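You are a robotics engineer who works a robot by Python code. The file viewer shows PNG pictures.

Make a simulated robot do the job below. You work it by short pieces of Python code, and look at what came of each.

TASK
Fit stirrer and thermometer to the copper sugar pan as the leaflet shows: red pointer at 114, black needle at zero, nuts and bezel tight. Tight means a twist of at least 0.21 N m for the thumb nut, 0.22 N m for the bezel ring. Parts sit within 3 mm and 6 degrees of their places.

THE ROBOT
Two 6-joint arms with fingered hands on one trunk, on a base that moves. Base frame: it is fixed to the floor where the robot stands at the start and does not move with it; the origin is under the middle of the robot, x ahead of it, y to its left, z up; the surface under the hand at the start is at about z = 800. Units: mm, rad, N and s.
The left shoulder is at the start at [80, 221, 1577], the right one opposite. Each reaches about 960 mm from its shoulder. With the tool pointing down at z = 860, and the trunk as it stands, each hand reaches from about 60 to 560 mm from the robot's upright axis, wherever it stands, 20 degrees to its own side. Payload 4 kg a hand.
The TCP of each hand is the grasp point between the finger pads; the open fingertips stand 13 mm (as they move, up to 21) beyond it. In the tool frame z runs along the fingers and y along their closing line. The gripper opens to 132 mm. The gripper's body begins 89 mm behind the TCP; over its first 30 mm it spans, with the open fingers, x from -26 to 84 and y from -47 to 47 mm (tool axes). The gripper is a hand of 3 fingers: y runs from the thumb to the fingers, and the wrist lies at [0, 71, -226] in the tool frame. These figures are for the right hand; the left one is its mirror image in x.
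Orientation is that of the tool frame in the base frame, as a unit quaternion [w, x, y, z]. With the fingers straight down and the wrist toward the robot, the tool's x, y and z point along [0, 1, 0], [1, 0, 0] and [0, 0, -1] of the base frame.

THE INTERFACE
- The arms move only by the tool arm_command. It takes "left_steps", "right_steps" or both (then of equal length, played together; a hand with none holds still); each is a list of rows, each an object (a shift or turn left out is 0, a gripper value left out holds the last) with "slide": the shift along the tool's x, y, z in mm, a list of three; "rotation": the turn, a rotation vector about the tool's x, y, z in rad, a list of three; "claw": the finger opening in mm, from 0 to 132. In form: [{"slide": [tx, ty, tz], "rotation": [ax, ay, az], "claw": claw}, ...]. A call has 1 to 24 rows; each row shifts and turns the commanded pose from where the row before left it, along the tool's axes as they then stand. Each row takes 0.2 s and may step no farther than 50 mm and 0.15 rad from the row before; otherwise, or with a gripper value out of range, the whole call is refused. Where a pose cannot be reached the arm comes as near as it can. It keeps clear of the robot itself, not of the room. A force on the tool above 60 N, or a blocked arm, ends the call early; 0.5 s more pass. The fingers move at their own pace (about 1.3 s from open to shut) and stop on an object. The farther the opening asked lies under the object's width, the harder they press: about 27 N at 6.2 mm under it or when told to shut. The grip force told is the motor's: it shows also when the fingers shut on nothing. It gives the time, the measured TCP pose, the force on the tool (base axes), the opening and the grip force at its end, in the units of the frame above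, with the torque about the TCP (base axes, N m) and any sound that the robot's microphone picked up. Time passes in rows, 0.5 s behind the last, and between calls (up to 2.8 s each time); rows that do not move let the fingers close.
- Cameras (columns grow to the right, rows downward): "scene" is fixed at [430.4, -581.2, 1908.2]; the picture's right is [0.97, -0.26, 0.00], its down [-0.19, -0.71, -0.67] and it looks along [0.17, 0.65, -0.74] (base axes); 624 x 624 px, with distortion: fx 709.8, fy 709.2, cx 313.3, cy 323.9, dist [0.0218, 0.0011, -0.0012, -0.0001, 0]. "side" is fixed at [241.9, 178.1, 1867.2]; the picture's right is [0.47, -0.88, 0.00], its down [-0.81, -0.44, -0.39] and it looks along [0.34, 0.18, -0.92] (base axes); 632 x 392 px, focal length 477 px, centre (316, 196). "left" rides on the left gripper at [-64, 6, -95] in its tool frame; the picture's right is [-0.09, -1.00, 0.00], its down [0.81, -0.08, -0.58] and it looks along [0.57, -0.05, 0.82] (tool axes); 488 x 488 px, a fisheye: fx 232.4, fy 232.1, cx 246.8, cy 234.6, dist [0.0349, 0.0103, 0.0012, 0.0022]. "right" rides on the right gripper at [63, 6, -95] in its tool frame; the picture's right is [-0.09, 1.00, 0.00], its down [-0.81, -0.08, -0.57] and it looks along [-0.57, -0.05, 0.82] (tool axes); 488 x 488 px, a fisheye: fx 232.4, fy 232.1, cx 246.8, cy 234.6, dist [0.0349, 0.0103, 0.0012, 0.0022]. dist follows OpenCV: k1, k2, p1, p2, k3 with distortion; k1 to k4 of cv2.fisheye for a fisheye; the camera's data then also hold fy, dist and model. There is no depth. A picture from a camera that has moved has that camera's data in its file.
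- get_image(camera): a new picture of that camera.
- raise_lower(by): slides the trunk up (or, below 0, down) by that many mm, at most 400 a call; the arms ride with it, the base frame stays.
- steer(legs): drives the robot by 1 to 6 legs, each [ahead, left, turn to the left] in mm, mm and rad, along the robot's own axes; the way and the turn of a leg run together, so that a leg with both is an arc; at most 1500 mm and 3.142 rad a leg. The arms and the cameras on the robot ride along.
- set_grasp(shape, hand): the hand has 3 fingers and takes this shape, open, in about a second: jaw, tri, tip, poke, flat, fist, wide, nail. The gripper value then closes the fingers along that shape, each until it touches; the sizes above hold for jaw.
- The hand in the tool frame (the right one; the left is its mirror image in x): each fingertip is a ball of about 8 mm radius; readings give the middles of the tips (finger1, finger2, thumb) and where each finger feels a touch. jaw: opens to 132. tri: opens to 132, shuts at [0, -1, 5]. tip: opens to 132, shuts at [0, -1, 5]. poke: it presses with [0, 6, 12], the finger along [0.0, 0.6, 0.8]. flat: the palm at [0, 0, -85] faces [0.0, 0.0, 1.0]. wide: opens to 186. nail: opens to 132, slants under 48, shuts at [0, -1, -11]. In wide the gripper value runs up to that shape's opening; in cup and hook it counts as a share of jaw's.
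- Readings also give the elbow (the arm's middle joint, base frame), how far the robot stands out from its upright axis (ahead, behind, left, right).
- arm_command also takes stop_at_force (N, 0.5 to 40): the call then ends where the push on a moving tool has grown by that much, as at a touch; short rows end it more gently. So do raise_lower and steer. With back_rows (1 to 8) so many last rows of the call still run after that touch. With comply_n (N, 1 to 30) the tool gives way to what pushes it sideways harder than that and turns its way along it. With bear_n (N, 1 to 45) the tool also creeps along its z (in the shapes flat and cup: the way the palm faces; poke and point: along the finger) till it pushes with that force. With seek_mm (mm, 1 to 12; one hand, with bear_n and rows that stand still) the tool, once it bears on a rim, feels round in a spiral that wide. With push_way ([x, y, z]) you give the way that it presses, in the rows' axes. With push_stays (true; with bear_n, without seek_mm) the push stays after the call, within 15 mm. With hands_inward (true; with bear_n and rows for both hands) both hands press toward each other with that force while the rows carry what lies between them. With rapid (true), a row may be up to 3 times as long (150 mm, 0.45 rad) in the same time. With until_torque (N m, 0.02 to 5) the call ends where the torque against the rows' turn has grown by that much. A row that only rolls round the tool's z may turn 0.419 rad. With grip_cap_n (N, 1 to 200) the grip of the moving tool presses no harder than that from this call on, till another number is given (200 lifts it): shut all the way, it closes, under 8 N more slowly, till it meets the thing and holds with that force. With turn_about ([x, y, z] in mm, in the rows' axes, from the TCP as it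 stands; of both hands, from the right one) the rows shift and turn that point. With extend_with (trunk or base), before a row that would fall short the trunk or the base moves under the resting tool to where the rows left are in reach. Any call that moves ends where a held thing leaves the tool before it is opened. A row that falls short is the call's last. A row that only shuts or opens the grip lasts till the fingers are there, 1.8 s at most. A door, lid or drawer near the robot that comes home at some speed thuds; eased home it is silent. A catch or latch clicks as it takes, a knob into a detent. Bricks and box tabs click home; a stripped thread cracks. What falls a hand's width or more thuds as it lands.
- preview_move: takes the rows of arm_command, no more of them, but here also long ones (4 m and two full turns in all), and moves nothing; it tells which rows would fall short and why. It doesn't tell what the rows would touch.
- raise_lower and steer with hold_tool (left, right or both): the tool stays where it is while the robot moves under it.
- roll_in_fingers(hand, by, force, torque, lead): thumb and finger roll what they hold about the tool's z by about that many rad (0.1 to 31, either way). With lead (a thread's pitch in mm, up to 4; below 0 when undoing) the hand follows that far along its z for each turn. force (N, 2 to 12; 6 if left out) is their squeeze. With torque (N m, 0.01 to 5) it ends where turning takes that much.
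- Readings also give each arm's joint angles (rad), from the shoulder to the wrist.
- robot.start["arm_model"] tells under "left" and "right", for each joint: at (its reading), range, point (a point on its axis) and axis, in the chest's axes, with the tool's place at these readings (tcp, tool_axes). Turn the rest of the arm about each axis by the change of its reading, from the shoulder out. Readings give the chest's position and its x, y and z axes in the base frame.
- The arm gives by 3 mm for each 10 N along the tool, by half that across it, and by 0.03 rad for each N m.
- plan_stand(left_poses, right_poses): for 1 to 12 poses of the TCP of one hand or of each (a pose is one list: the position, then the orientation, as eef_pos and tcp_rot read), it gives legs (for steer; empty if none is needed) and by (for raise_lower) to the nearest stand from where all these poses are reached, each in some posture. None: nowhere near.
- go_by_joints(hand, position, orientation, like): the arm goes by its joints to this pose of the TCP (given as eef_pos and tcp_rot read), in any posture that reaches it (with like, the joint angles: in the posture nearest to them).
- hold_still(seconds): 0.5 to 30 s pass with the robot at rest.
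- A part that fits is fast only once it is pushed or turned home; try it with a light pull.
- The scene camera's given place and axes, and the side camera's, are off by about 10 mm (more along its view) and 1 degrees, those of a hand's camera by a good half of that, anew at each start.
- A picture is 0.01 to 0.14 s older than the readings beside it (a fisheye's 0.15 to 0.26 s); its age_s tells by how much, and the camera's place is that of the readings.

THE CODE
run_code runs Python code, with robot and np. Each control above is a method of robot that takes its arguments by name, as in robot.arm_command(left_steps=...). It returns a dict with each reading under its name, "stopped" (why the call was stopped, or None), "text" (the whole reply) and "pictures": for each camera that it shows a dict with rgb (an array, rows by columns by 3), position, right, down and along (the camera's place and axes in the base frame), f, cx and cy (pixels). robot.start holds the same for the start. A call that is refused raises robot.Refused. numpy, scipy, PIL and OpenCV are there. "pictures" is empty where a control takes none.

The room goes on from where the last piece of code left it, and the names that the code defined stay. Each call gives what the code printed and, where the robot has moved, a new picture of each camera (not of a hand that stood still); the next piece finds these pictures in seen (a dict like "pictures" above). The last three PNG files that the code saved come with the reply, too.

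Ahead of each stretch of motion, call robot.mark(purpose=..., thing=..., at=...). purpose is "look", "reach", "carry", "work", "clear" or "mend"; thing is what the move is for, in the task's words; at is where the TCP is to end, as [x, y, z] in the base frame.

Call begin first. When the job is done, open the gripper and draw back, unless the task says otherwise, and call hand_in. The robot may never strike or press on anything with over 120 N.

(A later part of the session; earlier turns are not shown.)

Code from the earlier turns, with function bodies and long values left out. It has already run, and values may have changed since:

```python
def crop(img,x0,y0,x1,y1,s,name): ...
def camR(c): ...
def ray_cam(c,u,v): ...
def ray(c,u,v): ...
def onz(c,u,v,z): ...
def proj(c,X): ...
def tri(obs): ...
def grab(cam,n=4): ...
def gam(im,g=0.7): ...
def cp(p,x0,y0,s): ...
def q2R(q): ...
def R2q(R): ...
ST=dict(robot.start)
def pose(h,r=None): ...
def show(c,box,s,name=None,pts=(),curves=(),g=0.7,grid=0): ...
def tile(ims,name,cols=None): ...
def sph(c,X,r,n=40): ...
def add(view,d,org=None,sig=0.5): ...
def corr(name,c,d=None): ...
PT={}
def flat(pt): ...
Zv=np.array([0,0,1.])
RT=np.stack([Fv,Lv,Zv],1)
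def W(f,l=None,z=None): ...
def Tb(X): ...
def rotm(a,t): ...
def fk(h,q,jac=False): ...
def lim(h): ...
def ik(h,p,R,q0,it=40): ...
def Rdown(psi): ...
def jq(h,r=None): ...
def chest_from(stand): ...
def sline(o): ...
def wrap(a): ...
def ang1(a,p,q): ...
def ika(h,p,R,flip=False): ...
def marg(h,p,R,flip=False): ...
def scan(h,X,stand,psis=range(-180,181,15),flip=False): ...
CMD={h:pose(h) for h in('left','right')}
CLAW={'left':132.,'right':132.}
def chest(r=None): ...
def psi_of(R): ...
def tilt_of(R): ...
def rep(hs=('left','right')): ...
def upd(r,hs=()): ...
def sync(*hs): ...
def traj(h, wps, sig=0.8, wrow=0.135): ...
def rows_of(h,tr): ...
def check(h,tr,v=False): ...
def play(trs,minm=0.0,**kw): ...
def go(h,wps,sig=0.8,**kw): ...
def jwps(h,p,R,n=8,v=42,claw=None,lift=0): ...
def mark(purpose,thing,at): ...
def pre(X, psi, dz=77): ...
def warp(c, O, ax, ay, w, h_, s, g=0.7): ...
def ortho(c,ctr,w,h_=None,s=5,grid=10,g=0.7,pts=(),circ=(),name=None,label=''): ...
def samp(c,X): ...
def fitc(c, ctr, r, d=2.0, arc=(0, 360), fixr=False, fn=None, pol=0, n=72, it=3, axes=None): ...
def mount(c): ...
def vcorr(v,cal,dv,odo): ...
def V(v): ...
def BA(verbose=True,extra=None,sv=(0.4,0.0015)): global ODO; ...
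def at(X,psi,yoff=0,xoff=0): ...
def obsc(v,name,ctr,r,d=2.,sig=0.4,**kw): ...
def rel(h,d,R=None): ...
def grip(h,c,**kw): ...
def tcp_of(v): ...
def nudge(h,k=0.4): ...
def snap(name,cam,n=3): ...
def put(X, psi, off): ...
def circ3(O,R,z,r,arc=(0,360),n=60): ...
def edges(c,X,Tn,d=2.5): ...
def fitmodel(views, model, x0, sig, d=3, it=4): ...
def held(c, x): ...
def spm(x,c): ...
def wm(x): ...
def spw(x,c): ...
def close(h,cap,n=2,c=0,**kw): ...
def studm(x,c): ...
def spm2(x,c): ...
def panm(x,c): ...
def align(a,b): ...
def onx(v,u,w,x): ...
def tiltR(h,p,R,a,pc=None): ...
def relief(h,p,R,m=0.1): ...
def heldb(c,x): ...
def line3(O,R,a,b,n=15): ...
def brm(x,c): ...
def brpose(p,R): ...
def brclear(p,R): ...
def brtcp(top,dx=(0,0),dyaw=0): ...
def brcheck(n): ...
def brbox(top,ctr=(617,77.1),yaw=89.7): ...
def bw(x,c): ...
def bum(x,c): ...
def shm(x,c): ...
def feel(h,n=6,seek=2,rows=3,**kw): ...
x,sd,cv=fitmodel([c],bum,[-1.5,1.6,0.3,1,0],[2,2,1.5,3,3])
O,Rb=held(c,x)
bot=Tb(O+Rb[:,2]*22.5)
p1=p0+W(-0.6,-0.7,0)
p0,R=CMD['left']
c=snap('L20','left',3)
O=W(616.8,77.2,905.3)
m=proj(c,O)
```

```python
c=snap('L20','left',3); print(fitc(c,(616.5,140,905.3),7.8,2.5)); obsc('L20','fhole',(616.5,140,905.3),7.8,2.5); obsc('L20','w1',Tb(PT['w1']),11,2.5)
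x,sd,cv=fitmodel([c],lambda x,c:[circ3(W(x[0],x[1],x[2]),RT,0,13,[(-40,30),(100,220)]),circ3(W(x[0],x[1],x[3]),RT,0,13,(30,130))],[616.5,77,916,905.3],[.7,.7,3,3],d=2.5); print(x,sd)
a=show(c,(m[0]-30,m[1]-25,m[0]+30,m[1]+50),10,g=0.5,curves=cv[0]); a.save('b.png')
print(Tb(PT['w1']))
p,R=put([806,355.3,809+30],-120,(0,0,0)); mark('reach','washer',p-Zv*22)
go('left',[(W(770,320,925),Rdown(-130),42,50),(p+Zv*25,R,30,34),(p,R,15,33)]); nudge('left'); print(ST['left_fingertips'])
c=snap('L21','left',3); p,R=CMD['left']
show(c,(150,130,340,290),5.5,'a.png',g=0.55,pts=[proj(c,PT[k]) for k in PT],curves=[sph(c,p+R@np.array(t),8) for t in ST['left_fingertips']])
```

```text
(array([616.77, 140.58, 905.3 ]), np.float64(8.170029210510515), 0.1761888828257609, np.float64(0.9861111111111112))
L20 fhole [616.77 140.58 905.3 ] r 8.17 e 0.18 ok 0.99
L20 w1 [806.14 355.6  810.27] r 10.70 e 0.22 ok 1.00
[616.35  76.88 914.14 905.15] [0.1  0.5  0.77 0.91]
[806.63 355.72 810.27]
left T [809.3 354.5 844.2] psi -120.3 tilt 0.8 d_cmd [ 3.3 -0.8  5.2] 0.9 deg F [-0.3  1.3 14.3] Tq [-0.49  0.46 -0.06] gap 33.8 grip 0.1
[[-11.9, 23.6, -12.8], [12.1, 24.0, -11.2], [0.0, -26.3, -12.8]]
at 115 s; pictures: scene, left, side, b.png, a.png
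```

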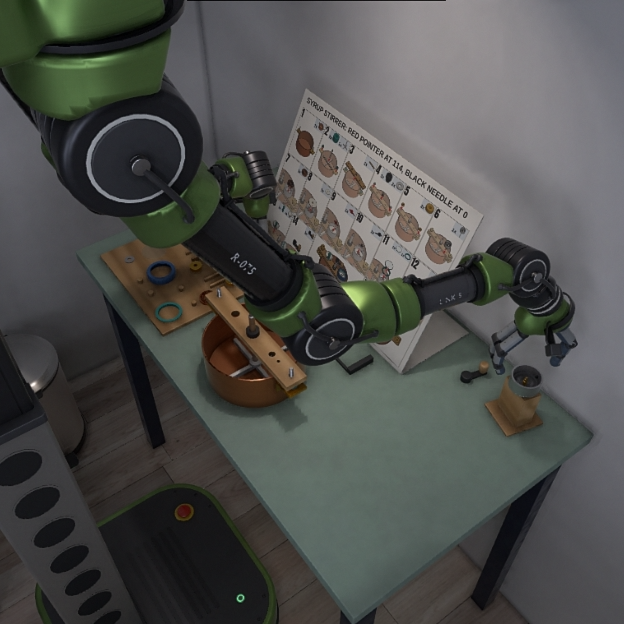

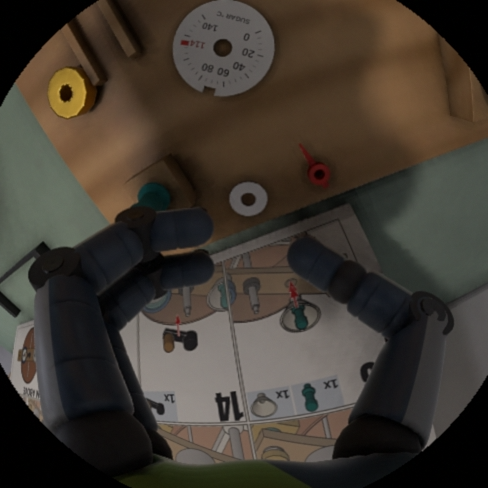

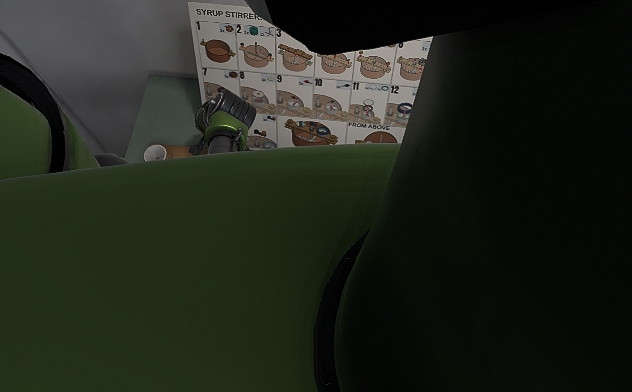

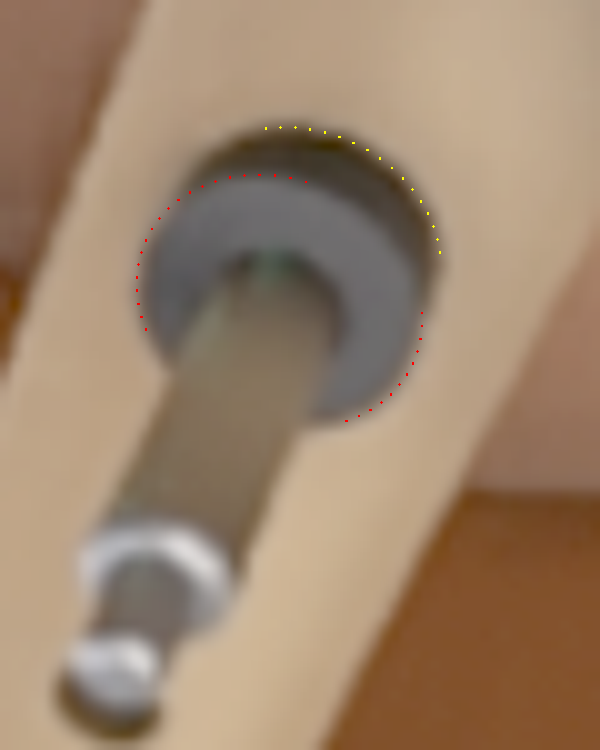

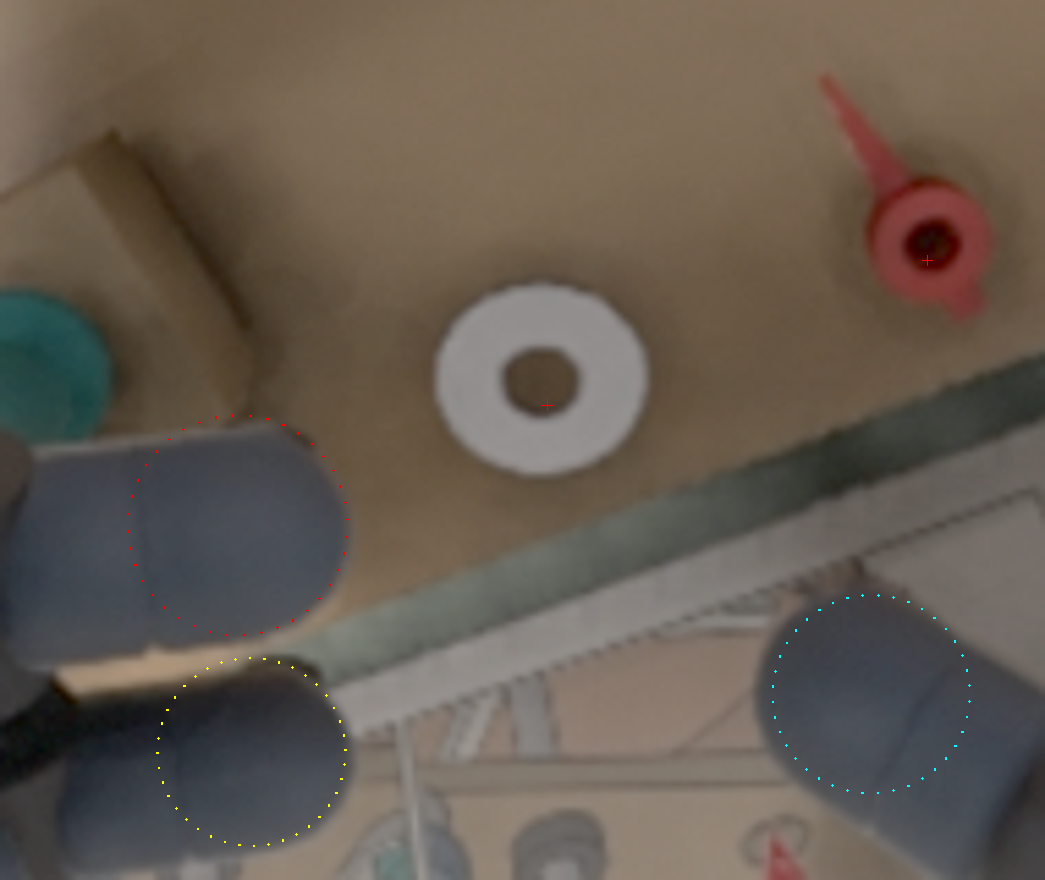

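```python
pc,Rc=chest(); print([(ps,round(marg('left',(W(806,355.5,805)-pc)@Rc,Rc.T@Rdown(ps))[0],2)) for ps in(-90,-80,-75,-70)])
p0,R0_=CMD['left']; p0=p0-0.4*W(3.3,-0.8,5.2); CMD['left']=(p0,Rdown(-120))
p,R=put([806,355.3,838],-76,(0,0,0)); mark('mend','washer',p)
go('left',[(p0+Zv*24,Rdown(-120),14),(p+Zv*22,Rdown(-84),20),(p,R,12)],sig=0.5); nudge('left')
c=snap('L22','left',3); p,R=CMD['left']
print(fitc(c,(806,355.5,810.3),11,3.5),fitc(c,(806,355.5,810.3),4.3,3))
show(c,(80,100,340,290),4.5,'a.png',g=0.55,pts=[proj(c,PT[k]) for k in PT])
```

```text
[(-90, np.float64(0.11)), (-80, np.float64(0.03)), (-75, -1), (-70, -1)]
left T [805.6 356.3 837.4] psi -75.7 tilt 0.2 d_cmd [-0.4  1.  -0.6] 0.3 deg F [-0.2 -0.2  0. ] Tq [ 0.01 -0.01  0.01] gap 33.8 grip 0.0
(array([805.79, 355.76, 810.3 ]), np.float64(11.510571713059877), 0.09352791133001234, np.float64(1.0)) (array([805.74, 355.73, 810.3 ]), np.float64(4.305146731219201), 0.13403898517465224, np.float64(1.0))
at 118 s; pictures: scene, left, side, a.png
```

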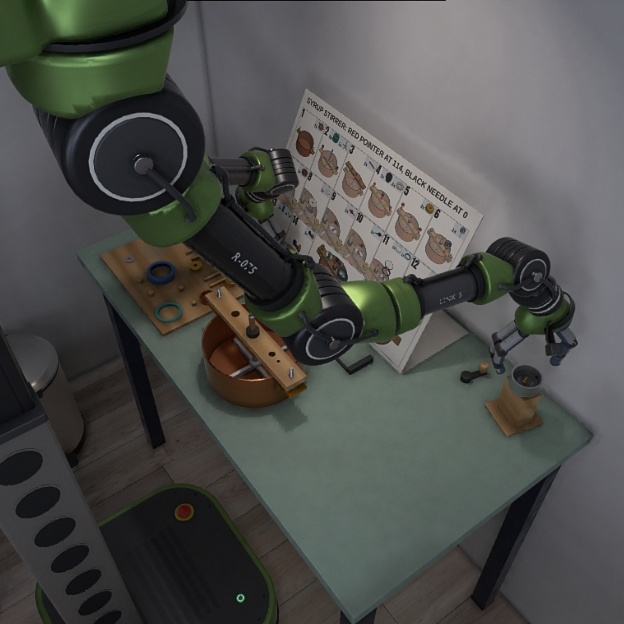

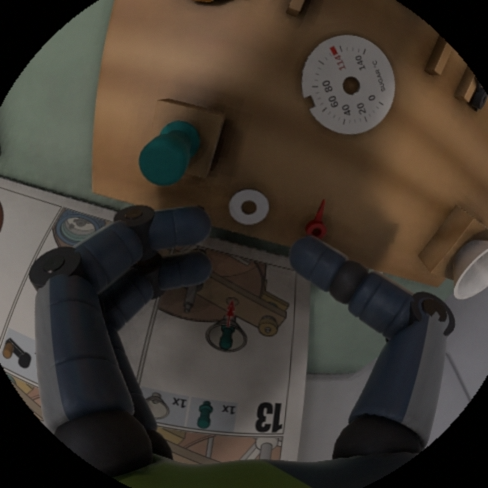

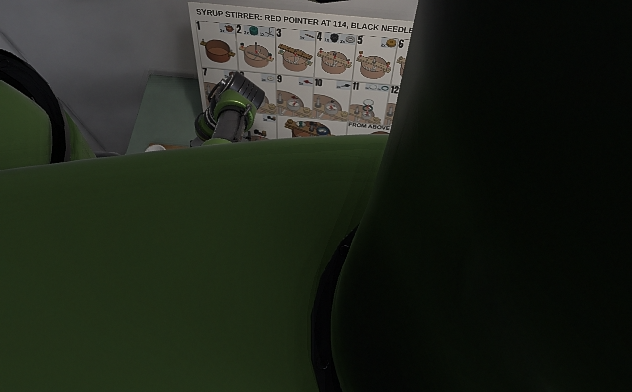

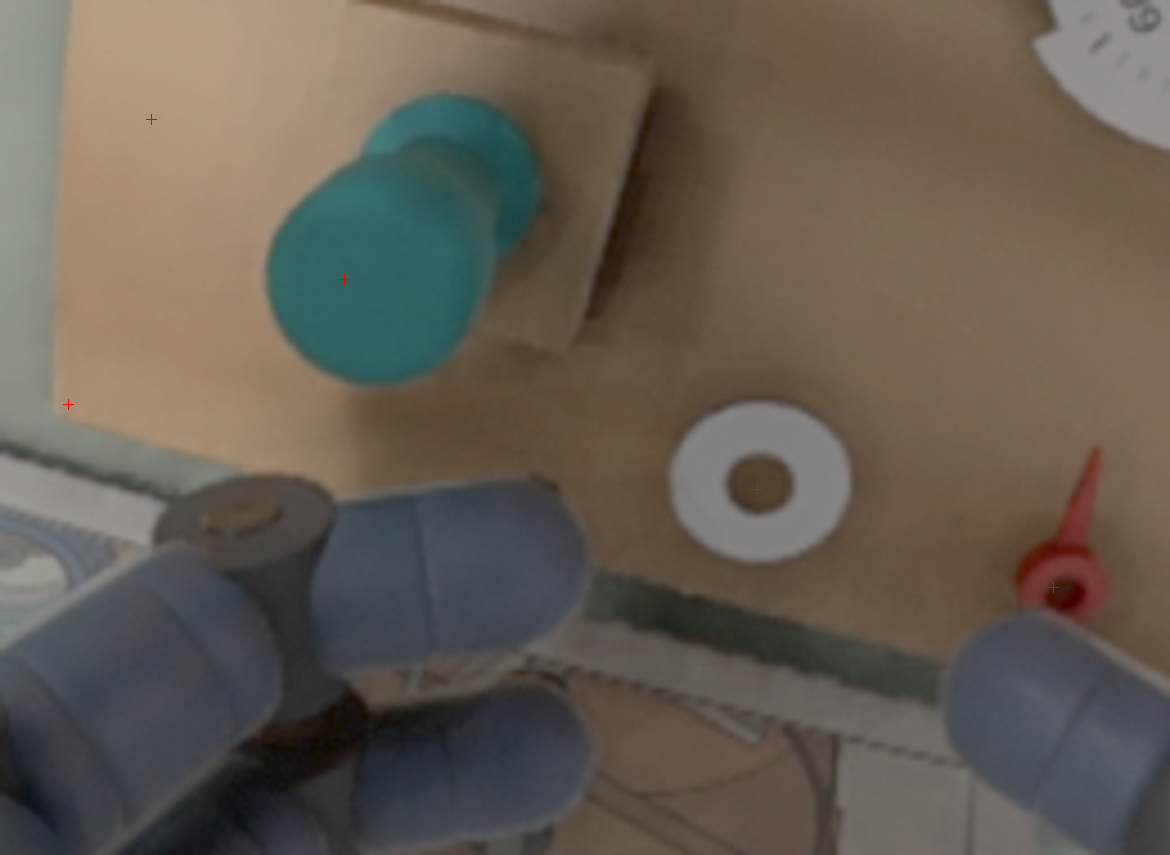

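```python
def trunk(by,hold=None,**kw):
    z0=ST['chest position'][2]; r=upd(robot.raise_lower(by=by,**({'hold_tool':hold} if hold else {}),**kw)); dz=ST['chest position'][2]-z0; print('trunk',dz,ST['chest position'][2])
    for h in CMD:
        if hold not in(h,'both'): CMD[h]=(CMD[h][0]+Zv*dz,CMD[h][1])
    rep(); return r
p,R=put([805.8,355.75,838],CMD['left'][1],(0,-0.3,0)); dxy=p-CMD['left'][0]; dxy[2]=0
mark('reach','washer',W(805.8,355.75,806))
trunk(-22); nudge('left',0.3)
p=CMD['left'][0]+dxy; p[2]=811
go('left',[(p,R,3)],sig=0.3)
def bear(h,n=3,rows=None,**kw):
    r=upd(robot.arm_command(**{h+'_steps':rows or [{}]*3},bear_n=n,**kw)); p=pose(h)[0]; CMD[h]=(np.r_[CMD[h][0][:2],p[2]],CMD[h][1]); rep((h,)); print(ST[h+'_fingertips'],r.get(h+'_touch'),r.get(h+'_mean force')); return r
bear('left',3)
c=snap('L23','left',2); show(c,(170,160,330,290),5,'a.png',g=0.5)
```

```text
trunk -22.40000000000009 1557.3
left T [806.6 355.5 814.7] psi -75.7 tilt 0.3 d_cmd [ 0.8 -0.2 -0.7] 0.2 deg F [-0.7 -0.4 -0.1] Tq [ 0.01 -0.    0.01] gap 33.8 grip 0.1
right T [ 935.1 -300.8  942.5] psi 147.8 tilt 0.3 d_cmd [-0.3 -0.3  0.5] 0.2 deg F [ 0.1 -0.7 -0.6] Tq [-0.01  0.04  0.01] gap 81.2 grip 0.0
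left T [805.2 355.2 810.8] psi -75.7 tilt 0.1 d_cmd [-0.9 -0.2 -0.2] 0.2 deg F [ 0.7 -0.1 -0.2] Tq [-0.   -0.01 -0.02] gap 33.8 grip 0.2
left T [805.1 355.4 809. ] psi -75.7 tilt 0.2 d_cmd [-1.  -0.1  0. ] 0.2 deg F [-0.   1.   1.8] Tq [0.04 0.02 0.03] gap 34.1 grip 0.0
[[-11.8, 25.1, -11.1], [12.6, 24.9, -11.2], [0.0, -26.3, -12.8]] [None, None, [-1.3, -25.3, -0.6]] [0.24, 0.36, 0.34]
at 121 s; pictures: scene, right, left, side, a.png
```

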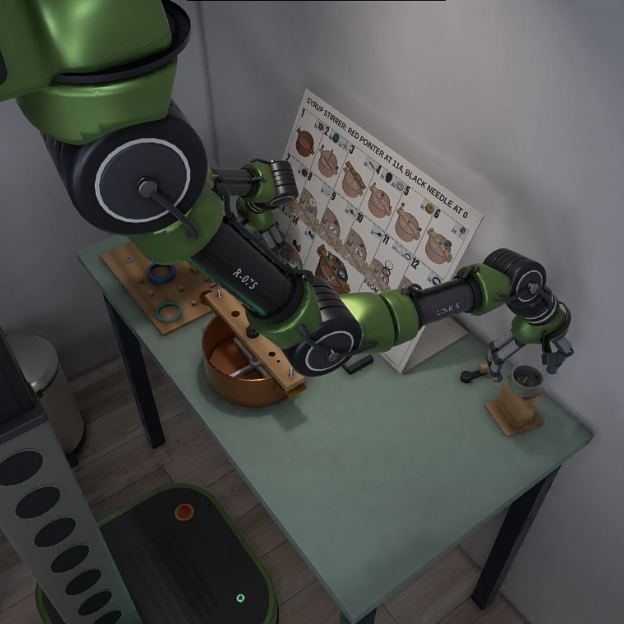

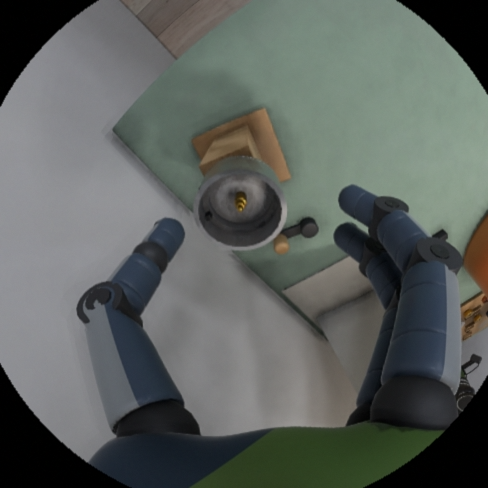

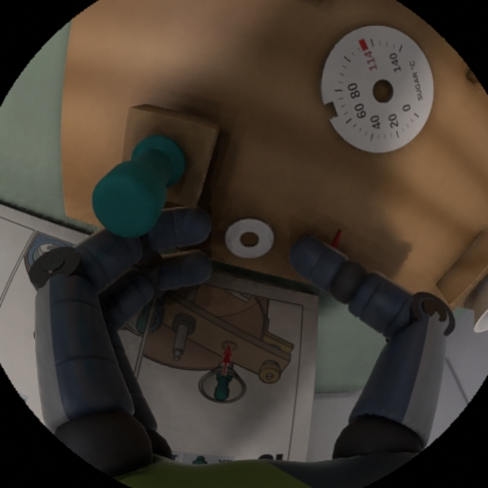

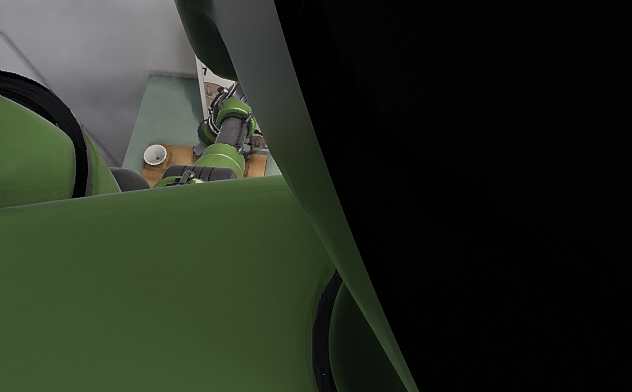

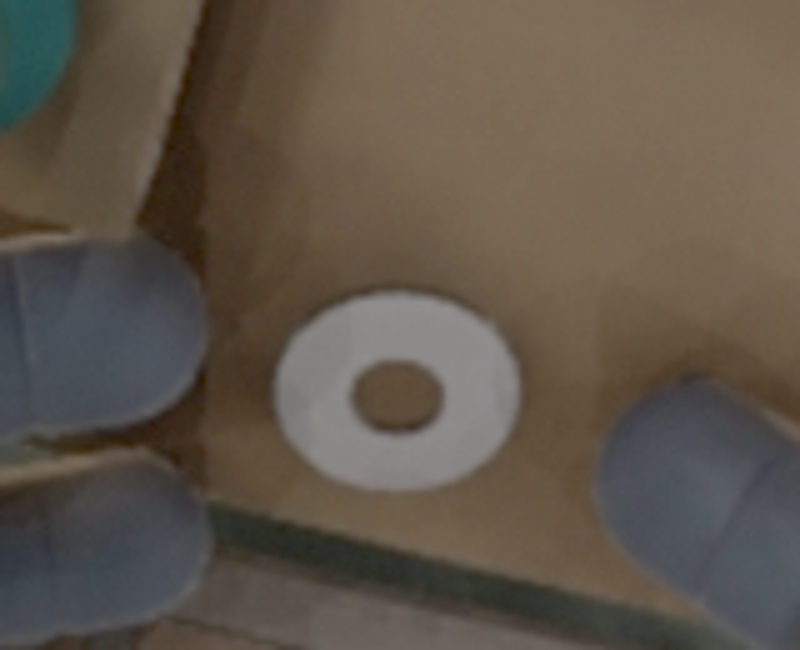

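```python
bear('left',3,[{},{},{'claw':0},{},{},{}],grip_cap_n=5); CLAW['left']=0
c=snap('L24','left',2); a=show(c,(170,160,330,290),5,g=0.5)
mark('carry','washer',W(617.7,201,908))
p0,R=CMD['left']; go('left',[(p0+Zv*24,R,8)],sig=0.3); print(ST['left_fingertips'],ST['left_touch'])
c=snap('L25','left',3); b=show(c,(170,160,330,290),5,g=0.5); tile([a,b],'a.png')
```

```text
left T [805.3 355.4 808.6] psi -75.7 tilt 0.2 d_cmd [-0.8  0.   0. ] 0.2 deg F [-0.4  0.7  2.5] Tq [0.   0.01 0.03] gap 9.5 grip 5.0
[[-12.0, 12.5, -10.1], [12.3, 12.1, -11.4], [0.2, -14.3, -11.6]] [[-7.7, 7.2, -3.0], [8.1, 6.7, -3.4], [-1.3, -12.5, -3.2]] [-0.24, 0.58, 2.3]
left T [805.2 355.1 830.2] psi -75.7 tilt 0.1 d_cmd [-0.9 -0.3 -2.4] 0.2 deg F [0.2 0.2 0.4] Tq [ 0.01 -0.01 -0.05] gap 9.4 grip 4.4
[[-12.0, 12.5, -10.1], [12.3, 12.1, -11.4], [0.2, -14.3, -11.6]] [[-7.2, 6.9, -2.9], [7.5, 6.8, -4.0], [-1.2, -12.2, -3.7]]
at 125 s; pictures: scene, left, side, a.png
```

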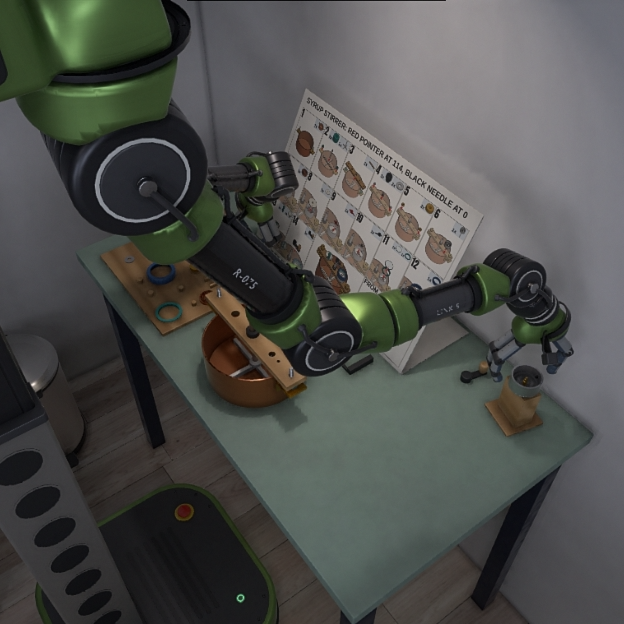

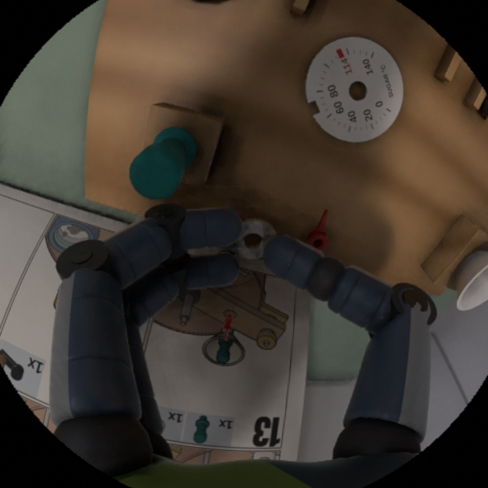

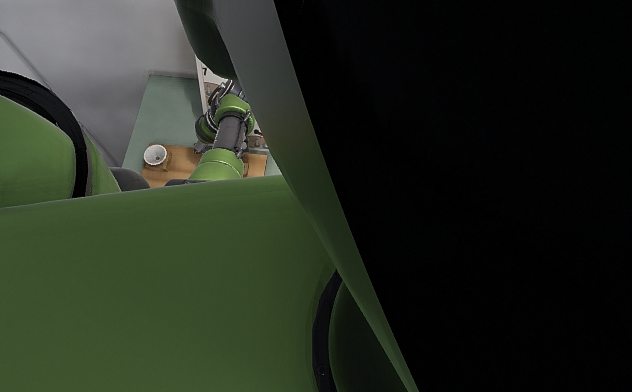

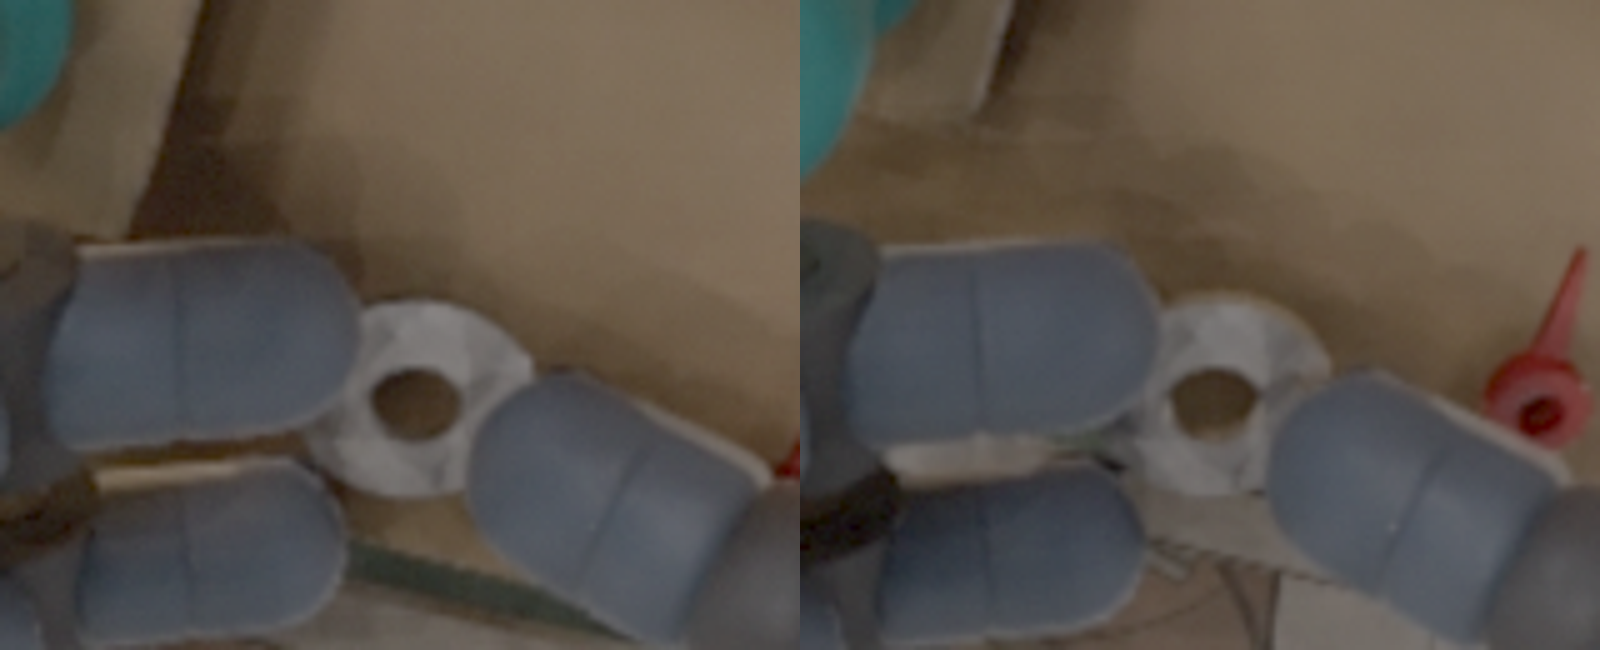

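```python
def wam(x,c):
    O,R=held(c,x); return [circ3(O,R,0,4.3,n=30),circ3(O,R,0,11.5,[(-12,12),(190,240)])]
def stud_at(c,guess,z=923.8):
    x,sd,cv=fitmodel([c],studm,[guess[0],guess[1],z,2.95,4.2],[1.5,1.5,.05,.1,.2],d=2.5); return x[:3],cv[0]
p0,R0_=CMD['left']; p,R=put((617.7,201,938),-125,(-11,-1.4,-3))
go('left',[(p0+Zv*45,R0_,25),(W(730,300,945),Rdown(-100),42),(p+Zv*10,R,35),(p,R,15)]); nudge('left')
c=snap('L26','left',3); xh,sd,cv=fitmodel([c],wam,[-0.5,-1.4,-4,0,0],[2,2,.7,3,3]); S,cv2_=stud_at(c,(617.7,201)); print(xh,S,ST['left_touch'])
show(c,(200,165,300,275),7,'a.png',g=0.55,curves=cv[0]+cv2_)
```

```text
left T [624.6 193.7 933.1] psi -125.0 tilt 0.1 d_cmd [-1.3  0.2 -1.9] 0.1 deg F [-0.2 -0.2  0. ] Tq [0.   0.   0.01] gap 9.0 grip 4.9
[-0.03 -2.05 -3.54 -1.6  -3.16] [618.91 201.26 923.8 ] [[-7.5, 7.3, -2.7], [6.2, 5.9, -3.9], [0.0, -12.0, -2.2]]
at 128 s; pictures: scene, left, side, a.png
```

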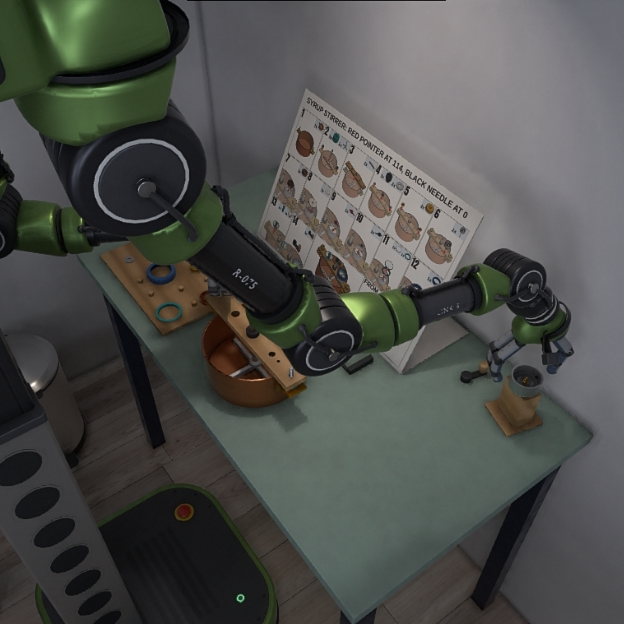

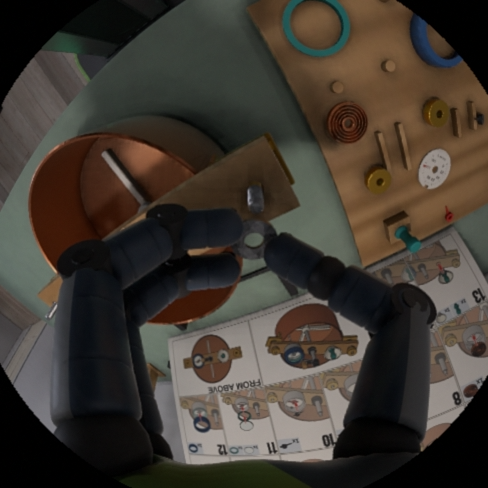

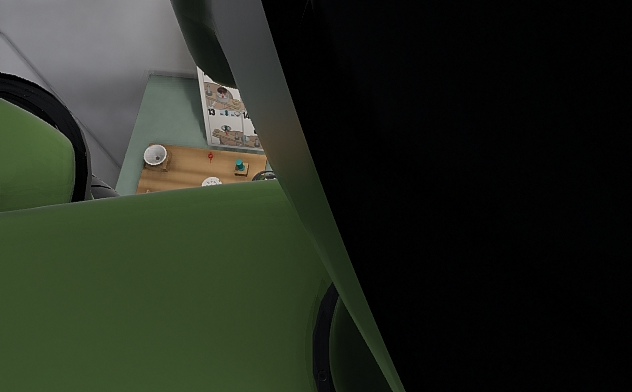

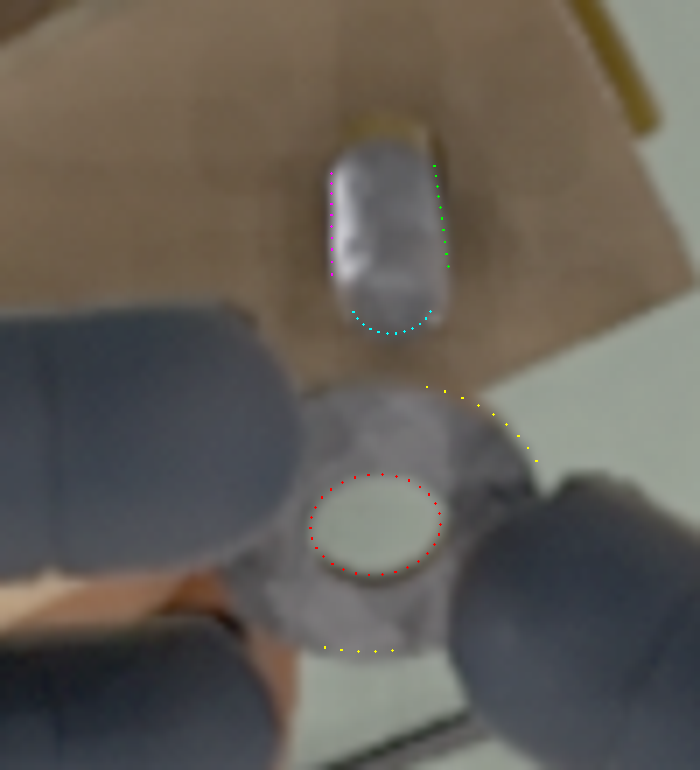

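```python
R=CMD['left'][1]; off=(0.3,-2.0,-2.6)
p1,_=put((S[0],S[1],928),R,off); p2,_=put((S[0],S[1],910),R,off)
r=go('left',[(p1,R,8),(p2,R,5)],sig=0.35,stop_at_force=3); print(ST['left_touch'])
c=snap('L27','left',2); show(c,(200,195,300,295),5,'a.png',g=0.55)
```

```text
left T [616.7 199.3 907.7] psi -125.0 tilt 0.1 d_cmd [-0.9 -0.5  0.3] 0.1 deg F [-1.  -1.6  0.4] Tq [-0.02  0.02  0.02] gap 8.6 grip 5.4
[[-6.5, 7.6, -2.8], [6.4, 7.4, -2.9], [0.1, -12.6, -2.4]]
at 130 s; pictures: scene, left, side, a.png
```

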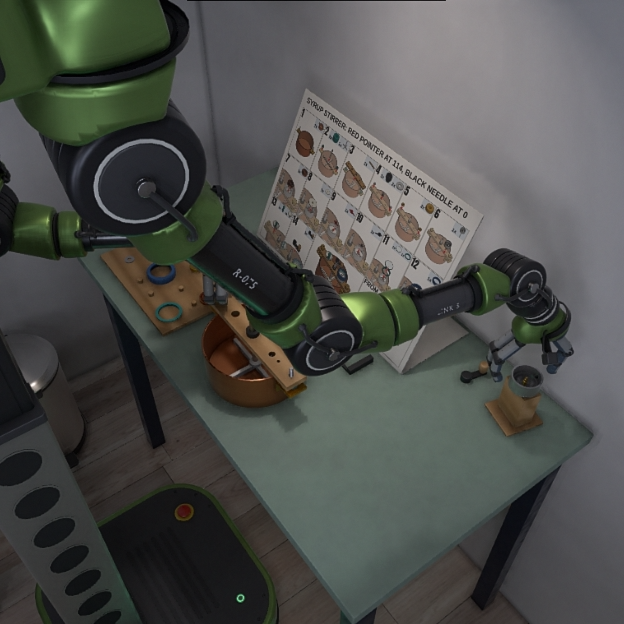

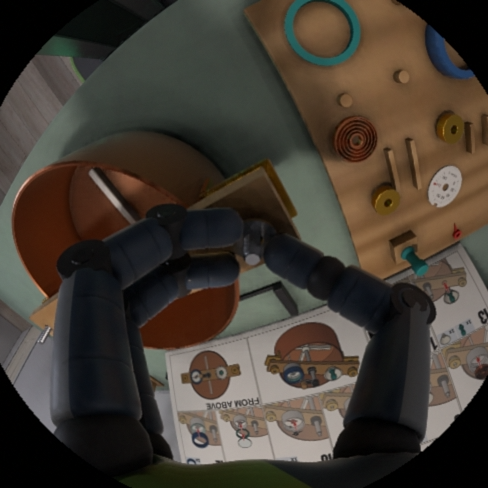

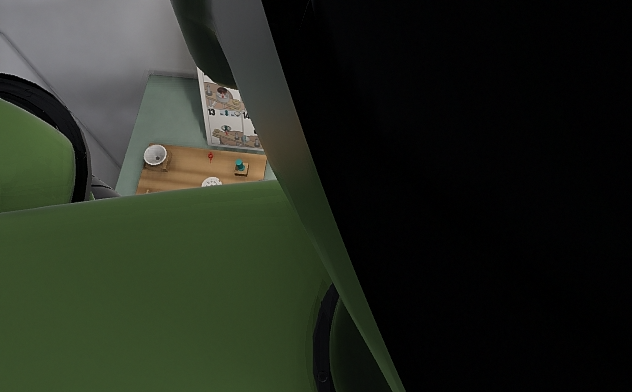

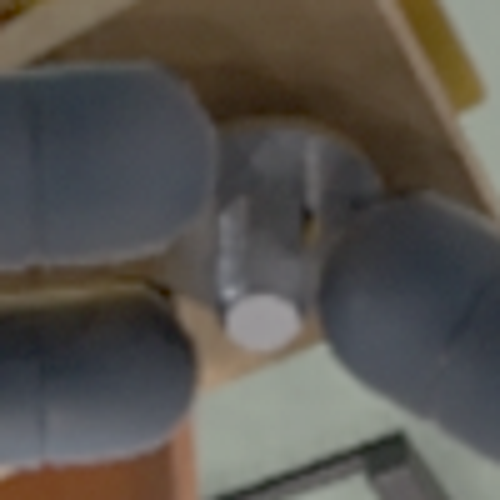

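```python
p0,R0_=CMD['left']; mark('clear','washer',p0+Zv*35)
grip('left',33); c=snap('L28','left',2); a=show(c,(200,195,300,295),5,g=0.55)
p,R=put((554.5,503.8,828),-95,(0,-0.5,0)); mark('reach','washer',p-Zv*19)
go('left',[(p0+Zv*32,R0_,20),(W(590,330,935),Rdown(-112),42),(p+W(3,-25,45),R,40),(p,R,18)]); nudge('left')
c=snap('L29','left',3); X,r,e,ok=fitc(c,(554.5,503.8,811),11.5,3.5); print(X,r,e,fitc(c,X,4.3,1.5))
b=show(c,(170,150,330,290),3.5,g=0.55); tile([a,b],'a.png')
```

```text
left T [616.6 199.4 907.6] psi -125.0 tilt 0.1 d_cmd [-0.9 -0.4  0.2] 0.1 deg F [-0.2 -0.1  0.2] Tq [ 0.01 -0.01  0.  ] gap 31.7 grip 0.0
[[-11.9, 23.8, -10.1], [11.8, 24.8, -11.0], [0.2, -25.5, -11.9]]
left T [555.4 503.  828.1] psi -95.2 tilt 0.3 d_cmd [ 0.9 -0.3  0.1] 0.4 deg F [ 0.5 -0.3  0.8] Tq [-0.01  0.    0.01] gap 31.8 grip 0.1
[554.7  502.03 811.  ] 11.317916032610487 0.07745466584633855 (array([554.65, 502.09, 811.  ]), np.float64(4.385878302325814), 0.12080930172211352, np.float64(1.0))
at 135 s; pictures: scene, left, side, a.png
```

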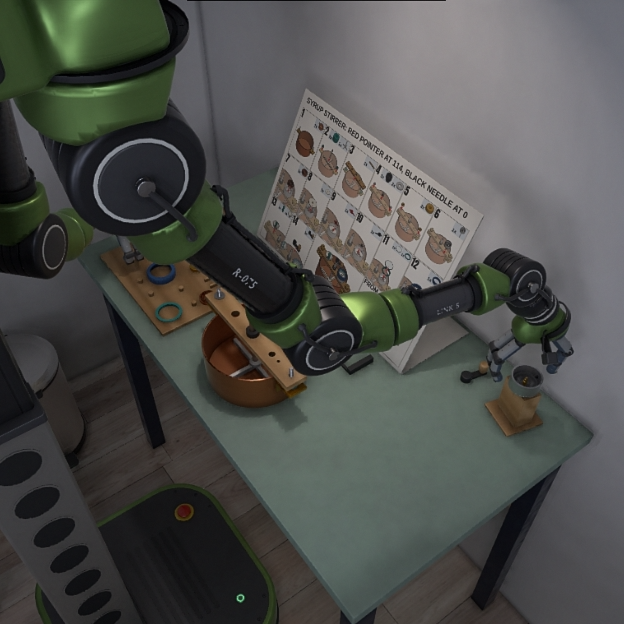

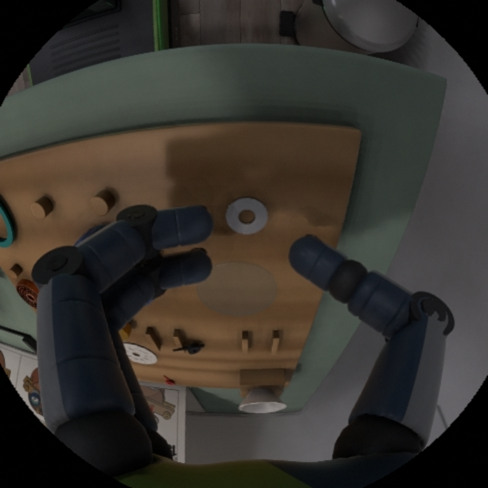

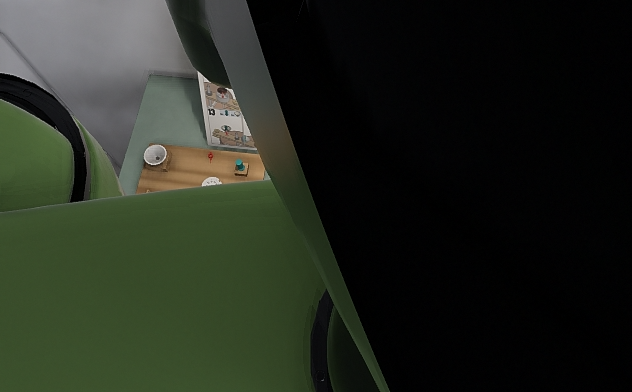

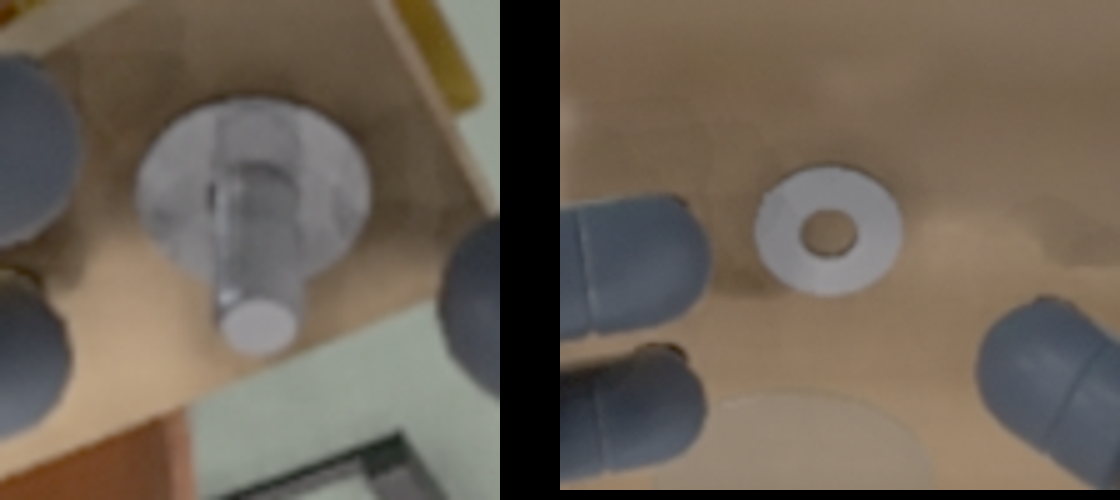

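```python
def nailpick(X,off=(0,-0.5),cap=5,z=812):
    p,R=put([X[0],X[1],z],CMD['left'][1],(off[0],off[1],0)); go('left',[(p,R,8)],sig=0.45)
    bear('left',3,[{},{},{},{},{'claw':0},{},{},{}],grip_cap_n=cap); CLAW['left']=0
def safe(h,wps,**kw):
    tr=traj(h,wps,**{k:kw.pop(k) for k in('sig','wrow') if k in kw}); t=robot.preview_move(**{h+'_steps':rows_of(h,tr)[:24]})['text']
    if 'every row' not in t: raise Exception(t)
    return play({h:tr},**kw)
nailpick((554.9,502.0))
if ST['left_finger_gap']>5:
    p0,R0_=CMD['left']; p,R=put((616.5,-47,938),-155,(-11,-1.8,-3)); mark('carry','washer',W(616.5,-47,908))
    go('left',[(p0+Zv*20,R0_,8)],sig=0.3); print(ST['left_touch'])
    safe('left',[(W(560,440,930),Rdown(-102),35),(W(580,200,995),Rdown(-130),44),(W(600,30,990),Rdown(-150),44),(p+Zv*15,R,35),(p,R,15)]); nudge('left')
    c=snap('L30','left',3); xh,sd,cv=fitmodel([c],wam,[-0.3,-1.8,-3.6,0,0],[2,2,.7,3,3]); S,cv2_=stud_at(c,(616.5,-47),924.2); print(xh,S,ST['left_touch'])
    show(c,(200,165,300,275),6,'a.png',g=0.55,curves=cv[0]+cv2_)
```

```text
left T [555.7 504.  811. ] psi -95.2 tilt 0.3 d_cmd [ 0.8  2.5 -1. ] 0.2 deg F [-0.8  0.9 -0.8] Tq [-0.02 -0.   -0.03] gap 31.8 grip 0.1
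left T [554.4 502.4 808. ] psi -95.2 tilt 0.4 d_cmd [-0.5  0.9  0. ] 0.3 deg F [-0.8  2.   3.6] Tq [ 0.04 -0.01  0.04] gap 9.0 grip 4.4
[[-12.0, 11.4, -9.5], [12.3, 10.2, -10.7], [0.0, -15.1, -11.6]] [[-7.2, 7.3, -3.3], [7.0, 4.4, -2.9], [-2.2, -13.1, -2.1]] [-0.09, 0.16, 1.45]
left T [556.5 502.8 827.6] psi -95.2 tilt 0.3 d_cmd [ 1.6  1.3 -0.4] 0.2 deg F [-0.2 -0.7 -0.9] Tq [0.03 0.01 0.01] gap 8.6 grip 4.8
[[-7.3, 7.1, -2.3], [7.4, 5.2, -2.6], [-2.1, -13.6, -1.5]]
Traceback (most recent call last):
  File "code68", line 13, in <module>
    safe('left',[(W(560,440,930),Rdown(-102),35),(W(580,200,995),Rdown(-130),44),(W(600,30,990),Rdown(-150),44),(p+Zv*15,R,35),(p,R,15)]); nudge('left')
    ~~~~^^^^^^^^^^^^^^^^^^^^^^^^^^^^^^^^^^^^^^^^^^^^^^^^^^^^^^^^^^^^^^^^^^^^^^^^^^^^^^^^^^^^^^^^^^^^^^^^^^^^^^^^^^^^^^^^^^^^^^^^^^^^^^^^^
  File "code68", line 7, in safe
    if 'every row' not in t: raise Exception(t)
                             ^^^^^^^^^^^^^^^^^^
Exception: left hand would fall short: row 5, 6, 7, 8, 9, 10, 11, 12 (row 5: the arm would meet the robot's body; short by 17.0 mm and 0.035 rad; another posture of the arm reaches the last pose; with extend_with the robot looks for a place from which the rows are in reach)
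left fingertips at the last pose, as now bent (base frame): [[578.0, 179.0, 944.0], [596.0, 163.0, 946.0], [605.0, 190.0, 947.0]]
at 140 s; pictures: scene, left, side
```

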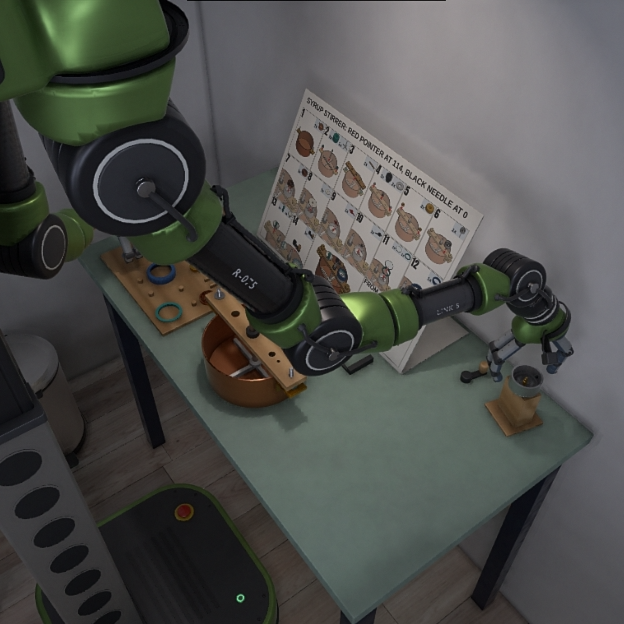

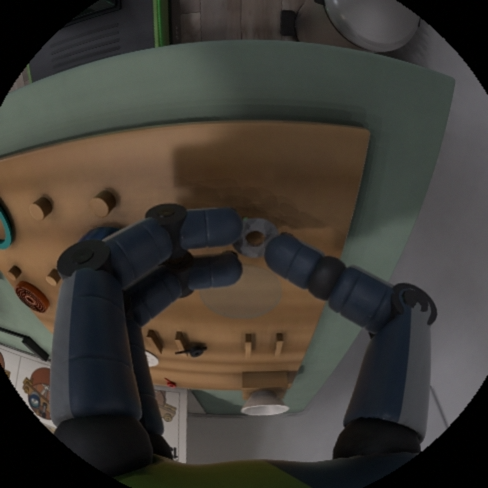

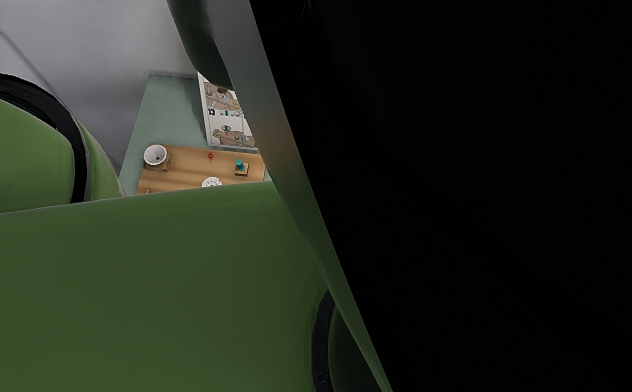

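```python
safe('left',[(W(590,470,900),Rdown(-100),35),(W(665,300,980),Rdown(-122),44),(W(670,90,1000),Rdown(-145),44),(p+W(5,10,25),R,35),(p,R,15)]); nudge('left')
c=snap('L30','left',3); xh,sd,cv=fitmodel([c],wam,[-0.8,-2.5,-3.6,0,0],[2,2,.7,3,3]); S,cv2_=stud_at(c,(616.5,-47),924.2); print(xh,S,ST['left_touch'])
show(c,(200,165,300,275),6,'a.png',g=0.55,curves=cv[0]+cv2_)
```

```text
left T [619.8 -55.2 935.2] psi -155.1 tilt 0.1 d_cmd [0.3 2.5 0.2] 0.1 deg F [ 0.2 -0.5  0.3] Tq [ 0.04  0.01 -0.02] gap 8.1 grip 4.9
[-0.62 -2.52 -3.06  2.31 -5.51] [618.18 -47.96 924.2 ] [[-6.8, 7.7, -2.3], [7.2, 4.4, -3.0], [-1.4, -13.1, -1.9]]
at 145 s; pictures: scene, left, side, a.png
```

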